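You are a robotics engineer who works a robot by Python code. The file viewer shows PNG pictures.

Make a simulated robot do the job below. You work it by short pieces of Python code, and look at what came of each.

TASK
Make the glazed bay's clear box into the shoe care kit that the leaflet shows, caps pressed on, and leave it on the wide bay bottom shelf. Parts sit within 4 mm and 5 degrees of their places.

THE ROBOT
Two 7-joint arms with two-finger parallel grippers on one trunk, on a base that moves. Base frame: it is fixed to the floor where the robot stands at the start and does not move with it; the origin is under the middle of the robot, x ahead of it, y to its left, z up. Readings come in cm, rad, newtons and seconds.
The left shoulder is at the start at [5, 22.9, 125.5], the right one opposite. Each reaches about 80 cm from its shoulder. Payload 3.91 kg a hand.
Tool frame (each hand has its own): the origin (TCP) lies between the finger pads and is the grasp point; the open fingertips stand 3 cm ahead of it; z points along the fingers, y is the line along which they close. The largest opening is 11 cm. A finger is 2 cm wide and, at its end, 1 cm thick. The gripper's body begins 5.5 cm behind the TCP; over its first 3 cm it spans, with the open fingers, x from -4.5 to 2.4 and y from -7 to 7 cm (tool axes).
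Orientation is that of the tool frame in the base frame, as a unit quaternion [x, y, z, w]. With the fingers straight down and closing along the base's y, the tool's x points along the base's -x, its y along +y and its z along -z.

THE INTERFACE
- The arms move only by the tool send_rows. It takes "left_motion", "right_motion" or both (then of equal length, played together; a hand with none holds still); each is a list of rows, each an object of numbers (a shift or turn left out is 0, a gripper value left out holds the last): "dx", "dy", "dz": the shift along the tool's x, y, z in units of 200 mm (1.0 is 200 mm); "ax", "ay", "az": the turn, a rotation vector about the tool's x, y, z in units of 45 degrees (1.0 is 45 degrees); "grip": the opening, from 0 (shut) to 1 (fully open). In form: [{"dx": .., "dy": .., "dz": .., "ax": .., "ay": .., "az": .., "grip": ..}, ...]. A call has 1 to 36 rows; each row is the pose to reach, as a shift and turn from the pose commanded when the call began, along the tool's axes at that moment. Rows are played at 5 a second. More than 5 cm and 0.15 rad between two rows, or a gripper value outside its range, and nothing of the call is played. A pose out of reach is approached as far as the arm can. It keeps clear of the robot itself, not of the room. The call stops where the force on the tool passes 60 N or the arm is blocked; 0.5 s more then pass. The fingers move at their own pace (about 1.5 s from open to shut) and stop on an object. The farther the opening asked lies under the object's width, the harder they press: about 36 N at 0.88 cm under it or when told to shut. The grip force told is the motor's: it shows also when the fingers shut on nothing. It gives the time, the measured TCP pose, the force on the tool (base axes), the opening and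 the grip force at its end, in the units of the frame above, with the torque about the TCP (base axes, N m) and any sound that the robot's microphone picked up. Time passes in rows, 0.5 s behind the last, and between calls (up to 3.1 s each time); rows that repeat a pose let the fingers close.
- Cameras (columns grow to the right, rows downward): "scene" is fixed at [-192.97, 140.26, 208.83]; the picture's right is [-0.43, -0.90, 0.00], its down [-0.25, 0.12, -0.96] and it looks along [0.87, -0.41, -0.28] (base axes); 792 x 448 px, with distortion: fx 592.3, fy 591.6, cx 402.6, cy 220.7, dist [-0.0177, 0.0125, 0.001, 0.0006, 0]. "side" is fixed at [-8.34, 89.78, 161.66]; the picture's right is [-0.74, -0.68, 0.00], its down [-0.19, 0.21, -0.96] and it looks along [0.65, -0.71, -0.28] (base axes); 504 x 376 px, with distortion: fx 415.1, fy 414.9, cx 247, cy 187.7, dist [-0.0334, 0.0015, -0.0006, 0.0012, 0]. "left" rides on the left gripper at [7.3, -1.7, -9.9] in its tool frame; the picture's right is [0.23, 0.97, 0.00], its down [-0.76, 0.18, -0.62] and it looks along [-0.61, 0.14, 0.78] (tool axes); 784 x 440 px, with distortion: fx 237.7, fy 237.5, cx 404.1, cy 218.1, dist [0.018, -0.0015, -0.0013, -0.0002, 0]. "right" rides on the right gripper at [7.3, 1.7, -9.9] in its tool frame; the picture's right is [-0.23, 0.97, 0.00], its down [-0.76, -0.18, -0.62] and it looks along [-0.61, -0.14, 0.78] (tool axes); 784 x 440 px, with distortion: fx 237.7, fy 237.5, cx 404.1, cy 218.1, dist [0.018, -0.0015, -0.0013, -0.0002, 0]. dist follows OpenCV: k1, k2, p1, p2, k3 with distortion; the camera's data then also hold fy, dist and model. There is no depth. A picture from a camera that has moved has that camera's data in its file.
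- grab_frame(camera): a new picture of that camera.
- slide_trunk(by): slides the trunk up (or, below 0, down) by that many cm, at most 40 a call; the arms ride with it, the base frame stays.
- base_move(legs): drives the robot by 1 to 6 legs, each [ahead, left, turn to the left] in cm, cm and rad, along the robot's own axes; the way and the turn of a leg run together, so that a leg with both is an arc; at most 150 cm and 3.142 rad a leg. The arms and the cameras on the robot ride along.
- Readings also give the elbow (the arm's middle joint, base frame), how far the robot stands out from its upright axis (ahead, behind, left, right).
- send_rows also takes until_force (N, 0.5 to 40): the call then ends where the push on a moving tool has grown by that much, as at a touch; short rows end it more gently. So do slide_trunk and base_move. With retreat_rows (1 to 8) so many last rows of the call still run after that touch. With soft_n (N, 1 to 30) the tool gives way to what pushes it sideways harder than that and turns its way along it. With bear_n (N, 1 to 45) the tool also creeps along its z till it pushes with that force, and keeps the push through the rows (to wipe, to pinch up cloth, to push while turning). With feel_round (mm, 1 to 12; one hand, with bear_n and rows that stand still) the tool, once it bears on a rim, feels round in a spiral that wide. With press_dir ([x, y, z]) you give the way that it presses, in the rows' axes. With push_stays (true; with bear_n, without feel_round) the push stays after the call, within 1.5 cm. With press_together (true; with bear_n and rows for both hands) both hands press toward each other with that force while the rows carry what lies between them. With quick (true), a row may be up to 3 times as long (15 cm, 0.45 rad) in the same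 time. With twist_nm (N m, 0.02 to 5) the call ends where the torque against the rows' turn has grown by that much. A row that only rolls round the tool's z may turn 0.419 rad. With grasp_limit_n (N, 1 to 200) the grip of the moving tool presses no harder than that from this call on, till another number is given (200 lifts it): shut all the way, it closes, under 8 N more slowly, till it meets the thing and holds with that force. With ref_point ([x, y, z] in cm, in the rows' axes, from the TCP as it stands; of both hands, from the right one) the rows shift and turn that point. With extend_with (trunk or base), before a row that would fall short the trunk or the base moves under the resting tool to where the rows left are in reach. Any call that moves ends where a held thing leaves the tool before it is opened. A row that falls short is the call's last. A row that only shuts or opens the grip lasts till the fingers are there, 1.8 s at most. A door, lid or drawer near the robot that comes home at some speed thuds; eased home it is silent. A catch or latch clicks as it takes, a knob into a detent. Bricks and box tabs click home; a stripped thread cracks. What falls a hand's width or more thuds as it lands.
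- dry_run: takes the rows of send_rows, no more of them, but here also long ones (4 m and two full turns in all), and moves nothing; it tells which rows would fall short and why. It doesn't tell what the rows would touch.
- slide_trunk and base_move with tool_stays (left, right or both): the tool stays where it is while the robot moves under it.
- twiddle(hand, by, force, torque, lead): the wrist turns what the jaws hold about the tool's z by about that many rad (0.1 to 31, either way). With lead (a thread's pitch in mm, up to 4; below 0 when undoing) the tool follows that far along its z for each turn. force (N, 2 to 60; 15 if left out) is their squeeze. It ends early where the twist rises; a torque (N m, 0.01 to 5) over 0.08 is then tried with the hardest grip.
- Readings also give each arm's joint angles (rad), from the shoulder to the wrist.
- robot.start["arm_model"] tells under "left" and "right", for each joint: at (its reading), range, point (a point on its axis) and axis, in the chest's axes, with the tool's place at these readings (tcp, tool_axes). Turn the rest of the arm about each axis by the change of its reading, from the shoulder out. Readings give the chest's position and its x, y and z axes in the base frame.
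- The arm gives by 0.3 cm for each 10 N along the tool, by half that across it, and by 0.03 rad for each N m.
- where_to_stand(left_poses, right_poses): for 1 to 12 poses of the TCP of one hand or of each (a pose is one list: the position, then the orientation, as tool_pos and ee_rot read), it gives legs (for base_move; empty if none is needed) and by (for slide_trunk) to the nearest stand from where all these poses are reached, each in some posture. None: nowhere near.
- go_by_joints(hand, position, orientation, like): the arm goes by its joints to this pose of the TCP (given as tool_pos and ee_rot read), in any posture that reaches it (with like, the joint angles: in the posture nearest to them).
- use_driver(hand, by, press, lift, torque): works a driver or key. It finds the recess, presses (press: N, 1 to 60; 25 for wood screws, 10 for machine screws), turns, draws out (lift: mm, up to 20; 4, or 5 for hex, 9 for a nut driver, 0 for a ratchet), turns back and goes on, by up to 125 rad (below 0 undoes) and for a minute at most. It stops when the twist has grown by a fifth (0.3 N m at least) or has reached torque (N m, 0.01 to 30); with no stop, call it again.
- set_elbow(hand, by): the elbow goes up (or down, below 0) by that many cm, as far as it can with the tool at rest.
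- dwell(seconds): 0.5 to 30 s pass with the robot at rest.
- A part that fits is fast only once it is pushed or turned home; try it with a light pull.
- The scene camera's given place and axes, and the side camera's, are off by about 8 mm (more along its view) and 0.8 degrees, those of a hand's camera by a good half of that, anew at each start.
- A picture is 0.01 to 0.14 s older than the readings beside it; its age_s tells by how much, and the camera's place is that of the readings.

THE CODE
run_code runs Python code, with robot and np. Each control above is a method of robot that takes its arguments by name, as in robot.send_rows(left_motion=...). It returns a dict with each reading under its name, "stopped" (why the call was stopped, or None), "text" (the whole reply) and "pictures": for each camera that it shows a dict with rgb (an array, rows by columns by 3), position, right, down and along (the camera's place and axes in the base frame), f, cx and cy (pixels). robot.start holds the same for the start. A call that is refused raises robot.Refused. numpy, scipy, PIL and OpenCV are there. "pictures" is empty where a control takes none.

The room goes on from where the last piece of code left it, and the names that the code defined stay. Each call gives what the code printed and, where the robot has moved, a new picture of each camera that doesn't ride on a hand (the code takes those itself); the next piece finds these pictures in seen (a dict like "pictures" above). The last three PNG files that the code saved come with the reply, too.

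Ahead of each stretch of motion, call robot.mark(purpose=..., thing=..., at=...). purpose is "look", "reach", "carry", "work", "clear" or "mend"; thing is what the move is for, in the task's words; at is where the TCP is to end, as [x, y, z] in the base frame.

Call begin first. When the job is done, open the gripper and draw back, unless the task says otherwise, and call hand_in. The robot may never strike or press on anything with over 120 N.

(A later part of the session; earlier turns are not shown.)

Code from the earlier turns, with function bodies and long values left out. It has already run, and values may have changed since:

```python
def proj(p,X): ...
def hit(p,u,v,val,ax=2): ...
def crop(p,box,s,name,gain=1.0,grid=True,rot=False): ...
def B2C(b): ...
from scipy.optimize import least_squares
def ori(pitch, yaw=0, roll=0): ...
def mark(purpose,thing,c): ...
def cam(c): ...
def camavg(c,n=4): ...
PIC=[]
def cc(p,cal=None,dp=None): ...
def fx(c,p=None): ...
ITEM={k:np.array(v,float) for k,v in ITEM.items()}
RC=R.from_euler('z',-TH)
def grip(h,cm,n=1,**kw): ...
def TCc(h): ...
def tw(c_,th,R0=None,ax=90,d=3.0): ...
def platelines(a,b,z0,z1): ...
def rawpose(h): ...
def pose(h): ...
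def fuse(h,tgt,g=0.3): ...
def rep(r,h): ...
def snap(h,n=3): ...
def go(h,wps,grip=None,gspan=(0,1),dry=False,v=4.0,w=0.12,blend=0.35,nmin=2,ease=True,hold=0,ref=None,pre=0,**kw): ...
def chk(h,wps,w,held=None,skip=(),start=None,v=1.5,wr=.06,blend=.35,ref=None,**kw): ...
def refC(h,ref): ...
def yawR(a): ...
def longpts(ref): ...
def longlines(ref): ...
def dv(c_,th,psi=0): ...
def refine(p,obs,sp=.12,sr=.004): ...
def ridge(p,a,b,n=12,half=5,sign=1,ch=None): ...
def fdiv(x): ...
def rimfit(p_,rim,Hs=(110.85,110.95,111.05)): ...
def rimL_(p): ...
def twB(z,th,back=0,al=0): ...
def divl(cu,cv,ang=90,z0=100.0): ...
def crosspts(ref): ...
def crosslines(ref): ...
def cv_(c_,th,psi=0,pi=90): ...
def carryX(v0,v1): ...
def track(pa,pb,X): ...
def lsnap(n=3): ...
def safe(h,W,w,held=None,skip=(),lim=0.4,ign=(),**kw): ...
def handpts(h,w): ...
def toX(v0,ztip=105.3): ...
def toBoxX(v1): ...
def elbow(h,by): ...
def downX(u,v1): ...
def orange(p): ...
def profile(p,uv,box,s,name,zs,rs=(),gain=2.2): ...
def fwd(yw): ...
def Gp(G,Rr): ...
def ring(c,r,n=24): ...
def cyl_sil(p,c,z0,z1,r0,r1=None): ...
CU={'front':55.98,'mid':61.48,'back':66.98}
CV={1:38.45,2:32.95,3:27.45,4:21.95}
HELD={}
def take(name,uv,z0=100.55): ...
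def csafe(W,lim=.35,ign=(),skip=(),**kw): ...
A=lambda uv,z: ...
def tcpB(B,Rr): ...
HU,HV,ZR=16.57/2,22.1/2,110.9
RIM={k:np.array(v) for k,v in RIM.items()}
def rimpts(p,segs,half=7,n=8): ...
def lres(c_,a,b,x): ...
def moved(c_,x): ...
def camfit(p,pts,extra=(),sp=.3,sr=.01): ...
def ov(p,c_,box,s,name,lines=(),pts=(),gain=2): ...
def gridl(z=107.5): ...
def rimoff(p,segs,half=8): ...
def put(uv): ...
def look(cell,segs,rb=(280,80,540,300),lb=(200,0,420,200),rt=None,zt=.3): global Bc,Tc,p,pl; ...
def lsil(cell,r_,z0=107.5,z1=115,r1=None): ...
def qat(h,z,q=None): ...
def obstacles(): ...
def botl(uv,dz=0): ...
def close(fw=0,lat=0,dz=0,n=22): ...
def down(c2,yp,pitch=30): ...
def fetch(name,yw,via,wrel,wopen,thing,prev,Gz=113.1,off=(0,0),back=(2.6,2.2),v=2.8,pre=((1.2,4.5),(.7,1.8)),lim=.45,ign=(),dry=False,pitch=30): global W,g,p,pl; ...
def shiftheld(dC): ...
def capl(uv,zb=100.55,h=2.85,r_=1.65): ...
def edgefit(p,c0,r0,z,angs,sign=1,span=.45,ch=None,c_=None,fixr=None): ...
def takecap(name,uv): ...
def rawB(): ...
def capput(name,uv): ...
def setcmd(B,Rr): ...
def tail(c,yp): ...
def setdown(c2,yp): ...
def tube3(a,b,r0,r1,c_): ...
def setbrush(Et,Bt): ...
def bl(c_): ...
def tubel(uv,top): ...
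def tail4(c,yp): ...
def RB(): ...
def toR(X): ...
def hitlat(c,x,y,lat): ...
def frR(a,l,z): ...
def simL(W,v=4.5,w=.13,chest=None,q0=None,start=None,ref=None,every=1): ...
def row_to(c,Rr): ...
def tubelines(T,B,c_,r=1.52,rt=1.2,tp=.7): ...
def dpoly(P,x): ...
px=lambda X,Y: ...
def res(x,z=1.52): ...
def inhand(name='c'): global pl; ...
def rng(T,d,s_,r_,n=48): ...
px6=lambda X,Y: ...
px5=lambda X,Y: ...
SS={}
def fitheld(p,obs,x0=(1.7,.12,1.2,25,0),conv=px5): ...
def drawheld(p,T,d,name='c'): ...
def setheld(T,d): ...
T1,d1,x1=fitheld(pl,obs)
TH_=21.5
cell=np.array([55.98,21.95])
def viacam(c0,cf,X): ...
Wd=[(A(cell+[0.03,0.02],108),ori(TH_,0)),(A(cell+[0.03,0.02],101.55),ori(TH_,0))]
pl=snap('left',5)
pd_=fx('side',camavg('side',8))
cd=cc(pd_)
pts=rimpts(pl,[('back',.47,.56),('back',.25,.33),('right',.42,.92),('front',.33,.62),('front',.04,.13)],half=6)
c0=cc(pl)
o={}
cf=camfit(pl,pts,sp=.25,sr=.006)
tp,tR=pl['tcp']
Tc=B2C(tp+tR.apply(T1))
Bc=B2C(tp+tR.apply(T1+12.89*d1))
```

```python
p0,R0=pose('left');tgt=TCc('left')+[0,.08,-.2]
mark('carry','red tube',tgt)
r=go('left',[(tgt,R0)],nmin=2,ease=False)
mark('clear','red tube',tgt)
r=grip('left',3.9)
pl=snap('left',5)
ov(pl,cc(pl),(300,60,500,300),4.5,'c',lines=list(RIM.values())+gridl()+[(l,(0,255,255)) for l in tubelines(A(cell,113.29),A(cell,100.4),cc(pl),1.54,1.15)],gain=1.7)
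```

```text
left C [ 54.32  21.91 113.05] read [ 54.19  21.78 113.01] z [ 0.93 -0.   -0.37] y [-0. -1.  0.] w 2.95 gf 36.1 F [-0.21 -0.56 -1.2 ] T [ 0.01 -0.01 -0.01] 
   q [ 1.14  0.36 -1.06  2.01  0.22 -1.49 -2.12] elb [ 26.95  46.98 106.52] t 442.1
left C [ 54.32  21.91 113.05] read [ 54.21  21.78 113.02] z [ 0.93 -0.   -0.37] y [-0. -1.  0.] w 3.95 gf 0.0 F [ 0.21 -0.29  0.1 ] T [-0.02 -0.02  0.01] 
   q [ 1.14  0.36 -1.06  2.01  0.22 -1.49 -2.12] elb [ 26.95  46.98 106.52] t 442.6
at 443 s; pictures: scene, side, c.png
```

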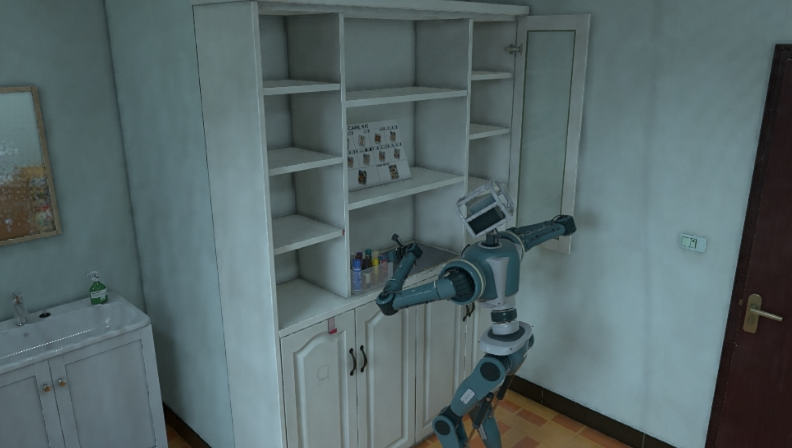

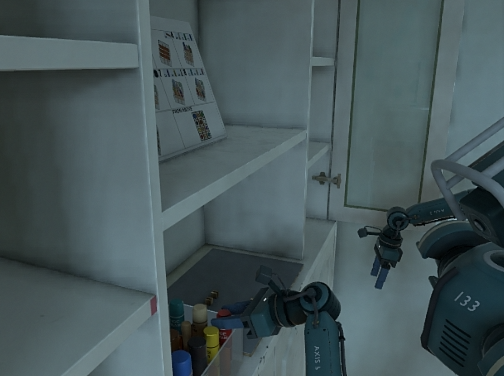

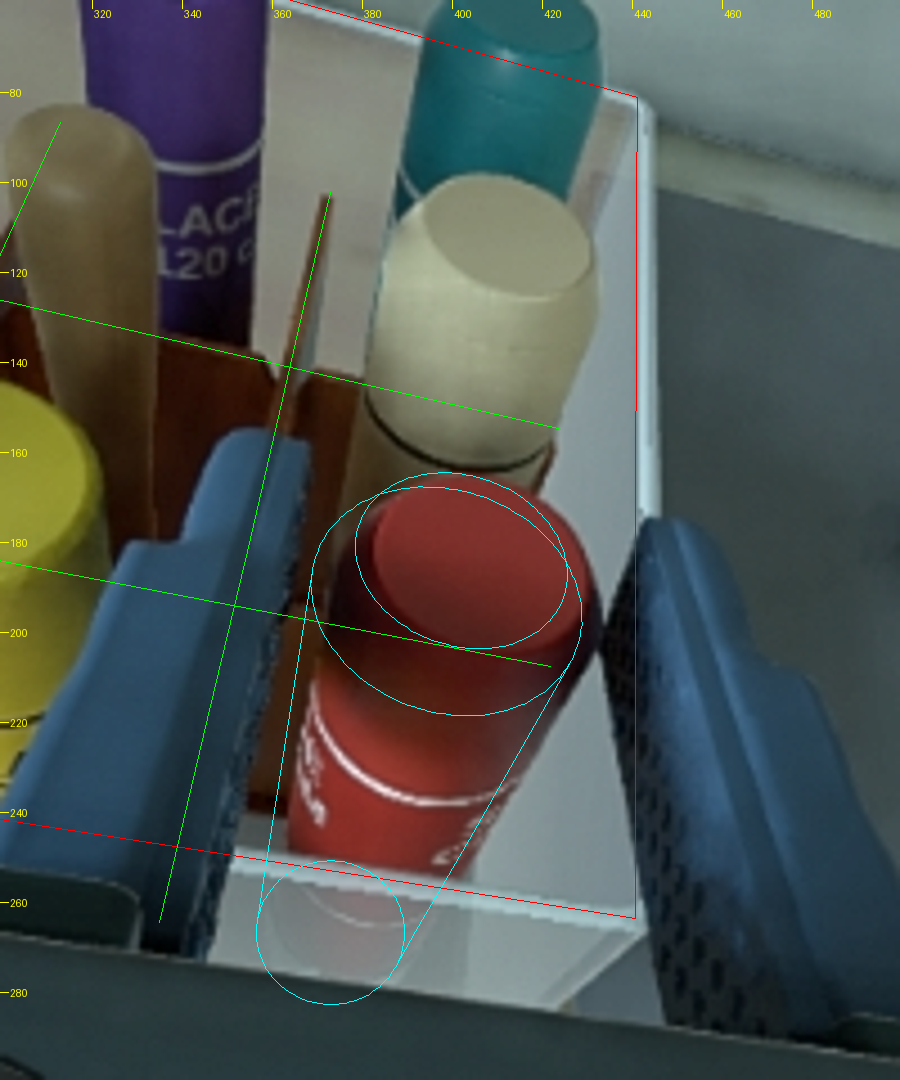

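```python
c0=cc(pl);px45=lambda X,Y:np.array([300+X/4.5-.5,60+Y/4.5-.5])
# rim band centres read off the picture
pts=[('right',px45(649,150)),('right',px45(649,300)),('right',px45(650,500)),('front',px45(250,860)),('front',px45(400,884)),('front',px45(560,911)),('front',px45(630,922)),('back',px45(350,20)),('back',px45(410,37))]+rimpts(pl,[('front',.33,.62)],half=6)+rimpts(pl,[('back',.48,.54)],half=4)
cf=camfit(pl,pts,sp=.25,sr=.006)
top=[px45(*q) for q in [(460,474),(400,490),(373,545),(400,610),(480,648),(550,635),(583,580),(560,520),(510,483)]]
s1=[px45(*q) for q in [(320,730),(360,780),(430,802),(490,795)]]
sil=[px45(*q) for q in [(292,800),(310,690),(520,785),(475,870),(570,700)]]
def f(x):
    T=np.array(x[:3]);d=np.array([x[3],x[4],-1.]);d/=np.linalg.norm(d)
    P=proj(cf,rng(T,d,0,1.15,64));Q=proj(cf,rng(T,d,SS['s1'],1.54,64));L=[proj(cf,np.linspace(l[0],l[1],8)) for l in tubelines(T,T+12.89*d,cf,1.54,1.15)[3:]]
    return [dpoly(P,q) for q in top]+[dpoly(Q,q) for q in s1]+[min(dpoly(l,q) for l in L) for q in sil]+[(x[2]-113.29)/.15]
s=least_squares(f,[55.98,21.9,113.29,0,0]);print(s.x,np.degrees(s.x[3:]),np.round(s.fun,1))
ov(pl,cf,(300,60,500,300),4.5,'c',lines=list(RIM.values())+gridl()+[(l,(0,255,255)) for k in(cell,np.array([61.48,21.95]),np.array([66.98,21.95])) for l in tubelines(A(k,113.29),A(k,100.4),cf,1.54,1.15)],gain=1.7)
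```

```text
camfit [0.07 0.24 0.03] [ 0.23  0.06 -0.26] rms px 0.29 max 0.95
[ 56.02  22.03 113.37  -0.02  -0.01] [-1.4  -0.55] [0.2 0.4 0.4 0.1 0.1 0.1 0.2 0.2 0.3 0.  0.5 0.4 0.  0.1 0.1 0.1 0.3 0.4 0.5]
at 443 s; pictures: c.png
```

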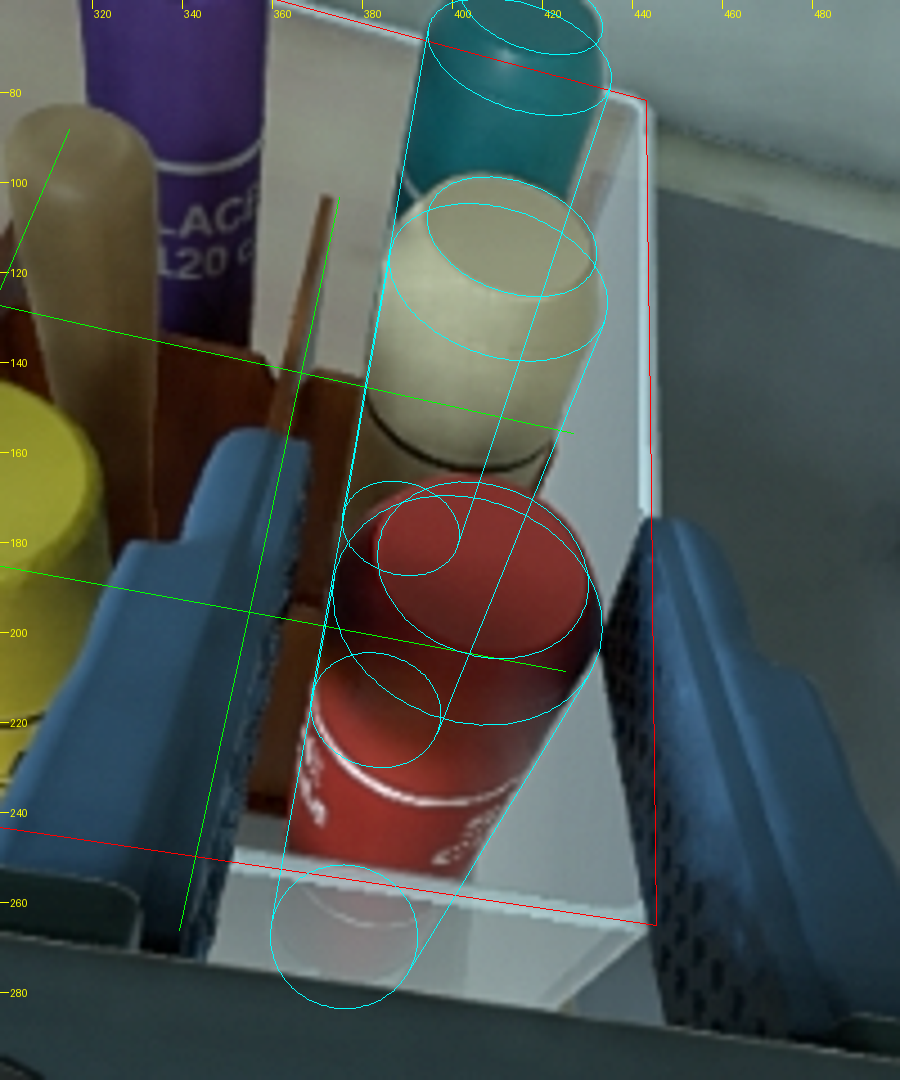

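```python
ITEM['red']=np.array([56.0,22.0,113.3,1.55])
P0=TCc('left');R0=pose('left')[1]
Wr=[(P0+[-2.2,0,2.6],R0),(P0+[-6,0,7],ori(21,2)),(np.array([42.5,23,125.]),ori(20,10))]
chk('left',Wr,3.95,top=6);chk('left',Wr[2:],11,start=Wr[1],top=4)
go('left',Wr,dry=True,v=3.0)
mark('clear','red tube',Wr[-1][0])
r=go('left',Wr,grip=11,gspan=(.55,1),v=3.0,hold=0)
pl=snap('left',6);crop(pl,(230,60,530,290),4.4,'c',1.8,grid=False)
pd_=fx('side',camavg('side',8));crop(pd_,(140,260,280,376),8,'b',1.5,grid=False)
```

```text
clear: finger-red 0.3@0, finger-box1 0.6@0, finger-yellow 1.1@0, finger-box0 1.7@0, finger-beige 3.3@0, finger-X3 4.2@0 | ik 0.00 [ 1.71  0.4  -1.16  2.28  0.68 -1.98 -1.71]
  clear: finger-capK 7.2@0, finger-yellow 7.3@0, finger-black_t 8.0@0, finger-red 8.0@0 | ik 0.00 [ 1.71  0.4  -1.16  2.28  0.68 -1.98 -1.71]
8 every row is in reach
left C [ 42.46  22.97 124.99] read [ 42.35  22.9  124.98] z [ 0.93  0.16 -0.34] y [ 0.17 -0.98 -0.  ] w 10.98 gf 0.1 F [0.08 0.5  0.7 ] T [0.06 0.02 0.  ] 
   q [ 1.66  0.38 -1.13  2.29  0.64 -2.01 -1.75] elb [ 28.39  47.92 121.82] t 444.7
at 445 s; pictures: scene, side, c.png, b.png
```

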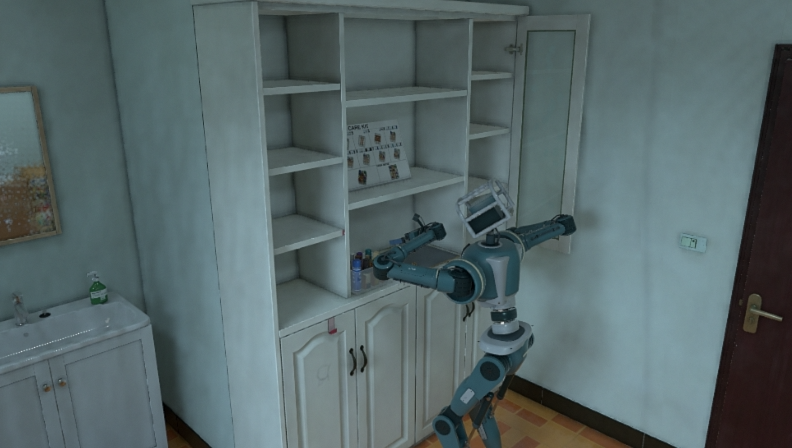

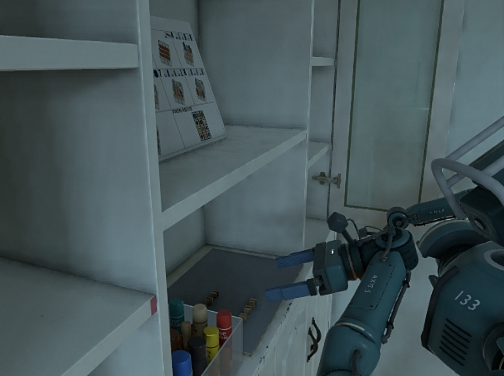

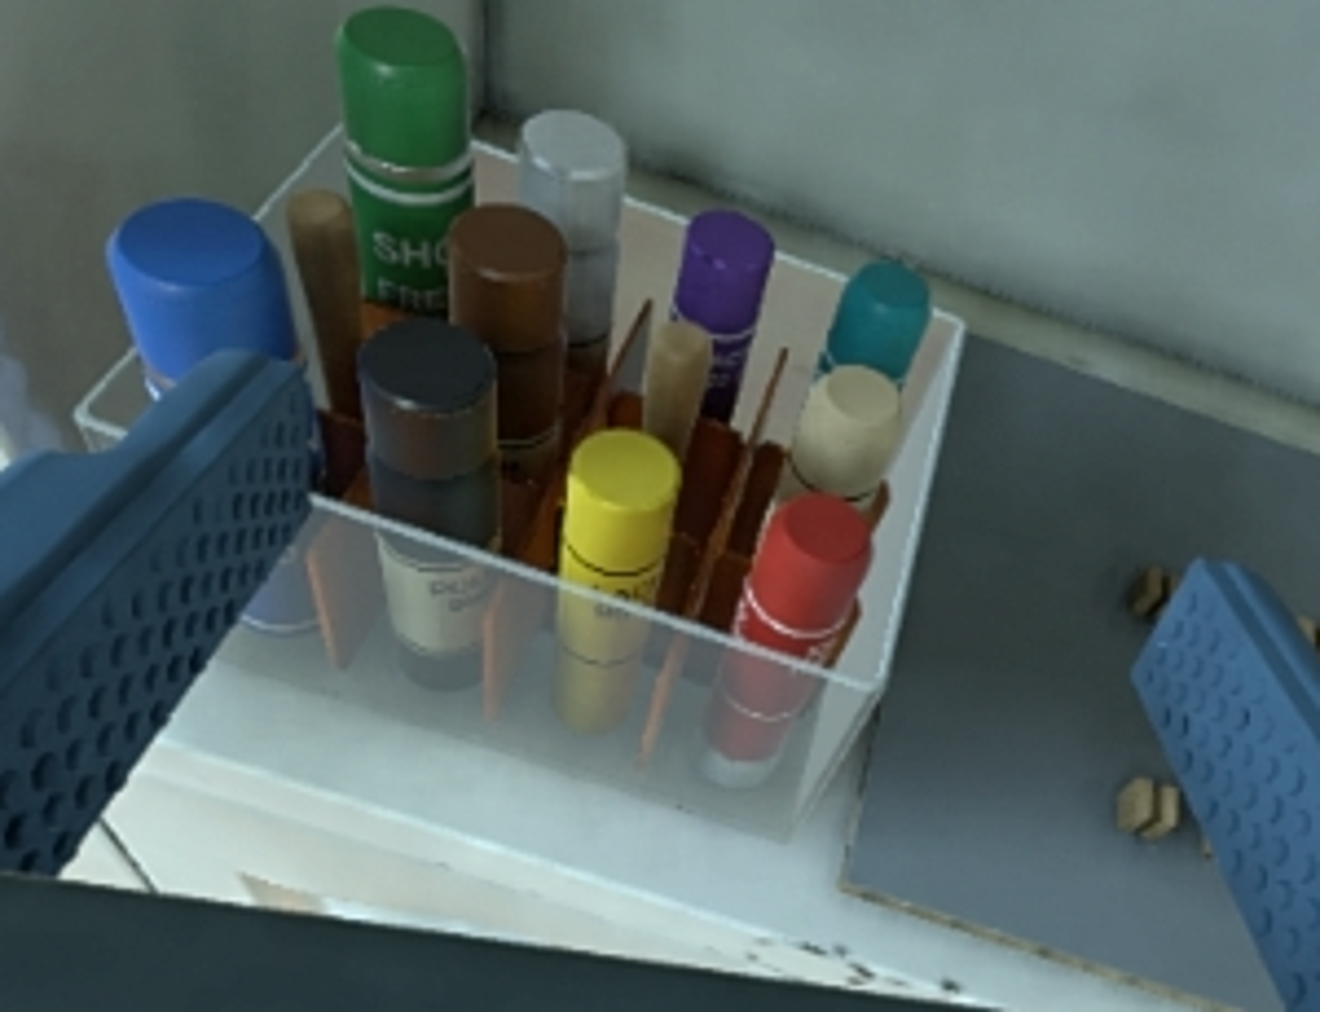

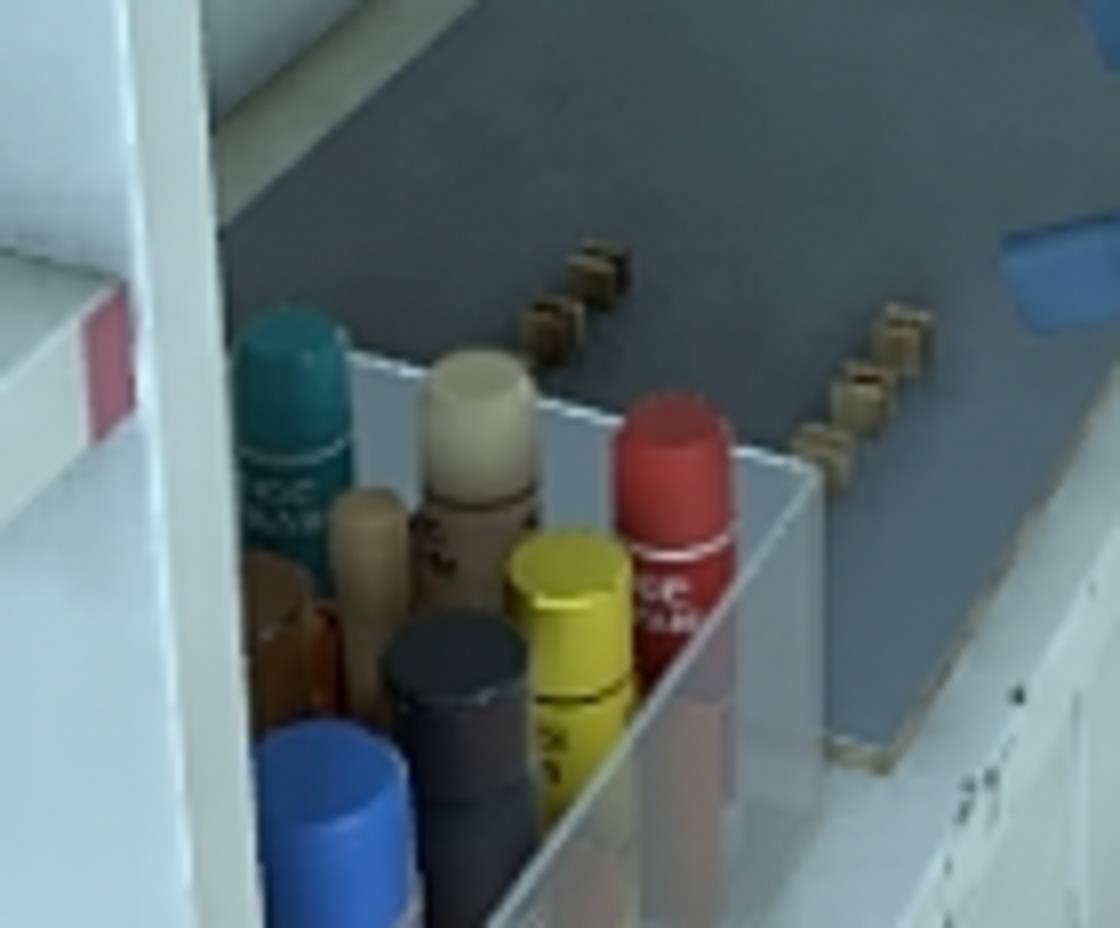

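```python
c0=cc(pl);px44=lambda X,Y:np.array([230+X/4.4-.5,60+Y/4.4-.5])
pts=[('right',px44(*q)) for q in [(953,370),(925,485),(897,610)]]+[('front',px44(*q)) for q in [(330,503),(520,567),(700,630),(850,683)]]+[('back',px44(*q)) for q in [(495,149),(650,206),(800,265),(945,317)]]+[('left',px44(*q)) for q in [(320,148),(270,203),(110,375)]]
cf=camfit(pl,pts,sp=.3,sr=.008)
nom=dict(green=('back',1,115.23,1.55),blue=('front',1,115.2,1.55),brush1=('mid',1,112.86,.7),capW=('back',2,114.15,1.6),capB=('mid',2,114.15,1.6),capK=('front',2,114.15,1.6),purple=('back',3,112.75,1.35),brush2=('mid',3,112.9,.7),yellow=('front',3,112.75,1.35),teal=('back',4,113.2,1.15),beige=('mid',4,113.25,1.15),red=('front',4,113.29,1.15))
L=[(ring([CU[a],CV[b],z],r_),(255,0,255)) for a,b,z,r_ in nom.values()]+[(ring([CU['front'],CV[b],100.4],r_),(0,255,255)) for b,r_ in((2,1.8),(3,1.45),(4,1.55))]
ov(pl,cf,(230,55,480,260),5.4,'c',lines=list(RIM.values())+gridl()+L,gain=1.8)
# best stored view of the leaflet
cs=cc(fx('scene'));LF=hit(cs,380,150,72,0);print(LF)
cand=[]
for p in PIC:
    c_=cc(p);d=(LF-c_['position'])@c_['along']
    if d>5:
        xy=proj(c_,LF)[0]
        if 60<xy[0]<720 and 20<xy[1]<260: cand.append((round(float(d),1),p['id'],xy.round()))
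print(sorted(cand,key=lambda x:x[0])[:5])
crop(pd_,(145,10,235,165),7,'b',1.5,grid=False)
```

```text
camfit [ 0.12  0.16 -0.05] [-0.13 -0.32  0.08] rms px 0.16 max 0.36
[ 72.     8.69 158.4 ]
[(21.1, 5, array([482., 173.])), (21.7, 6, array([451.,  49.]))]
at 445 s; pictures: c.png, b.png
```

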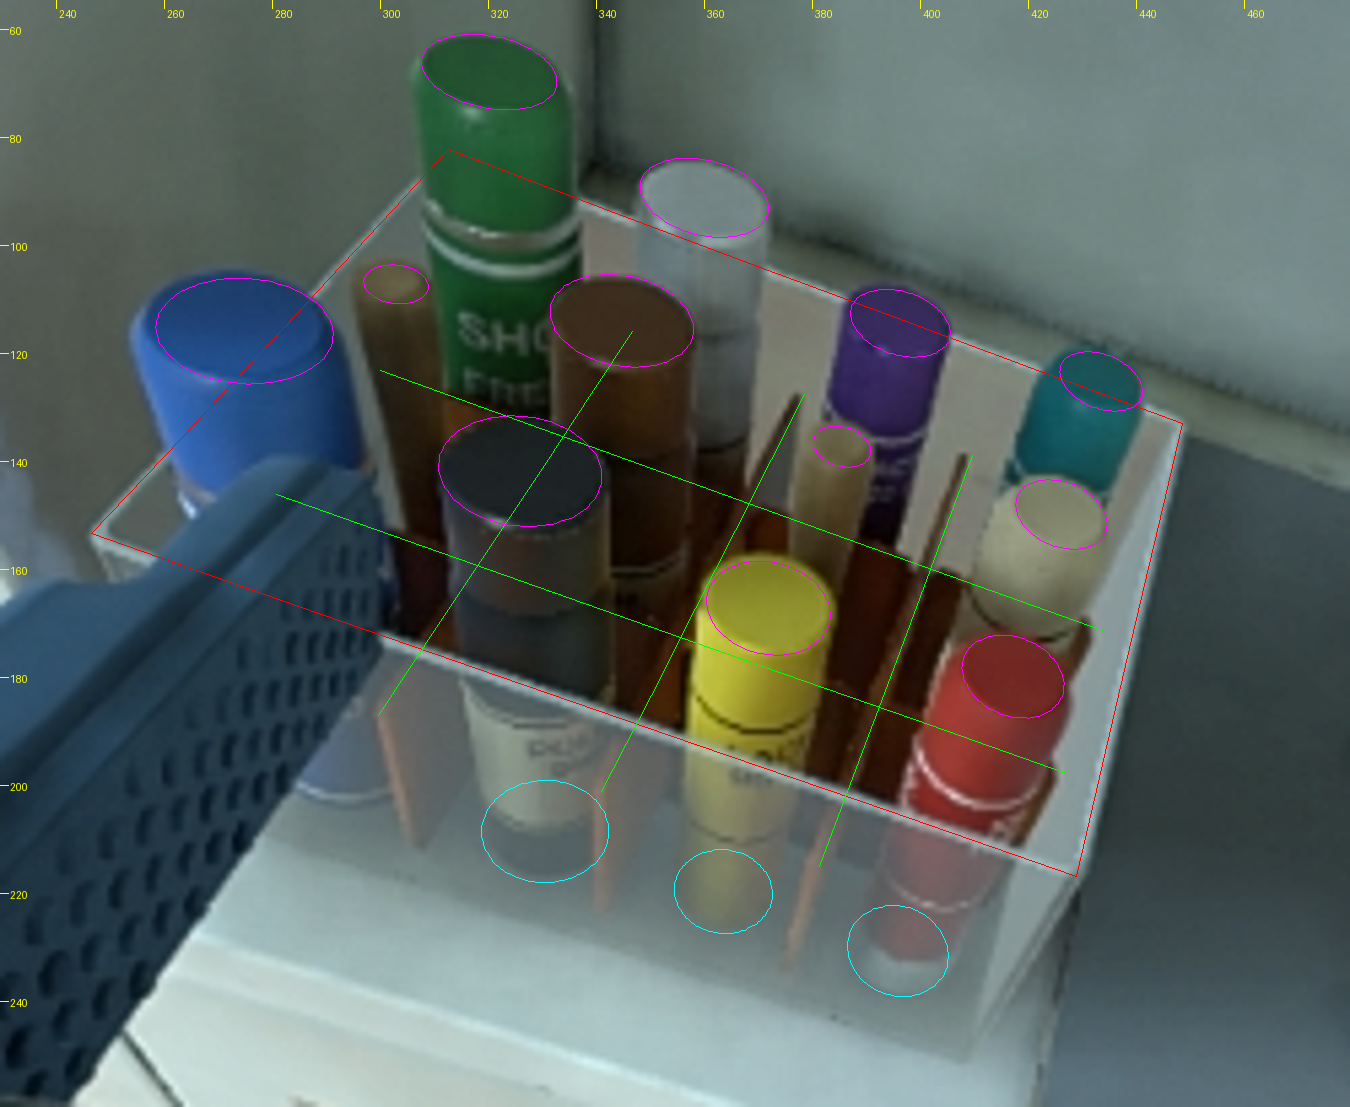

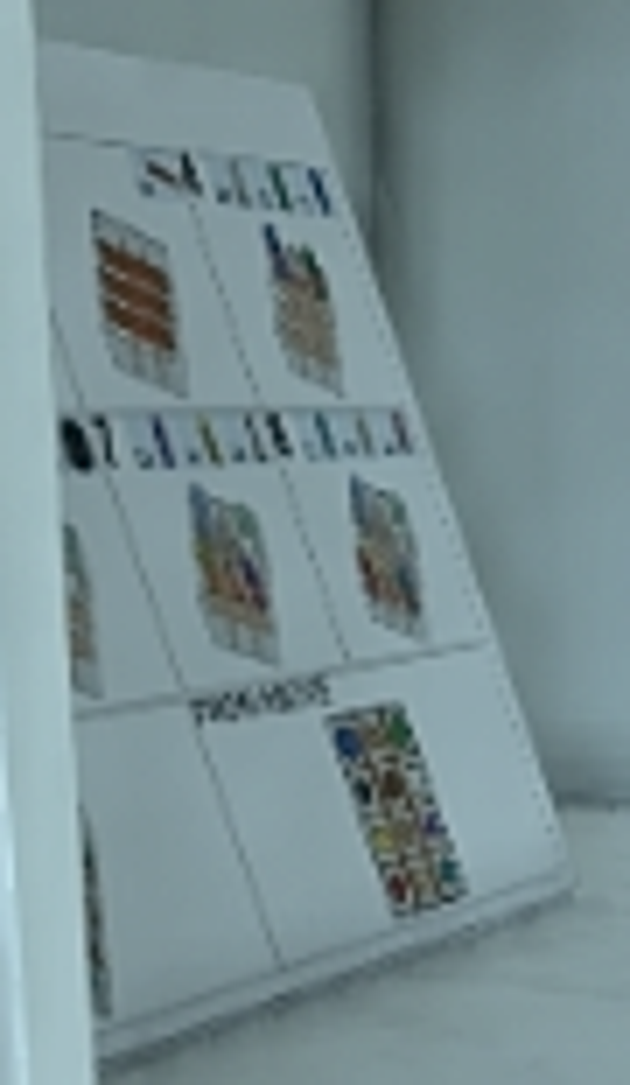

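Request:
hand_in()

```text
Handed in.
```

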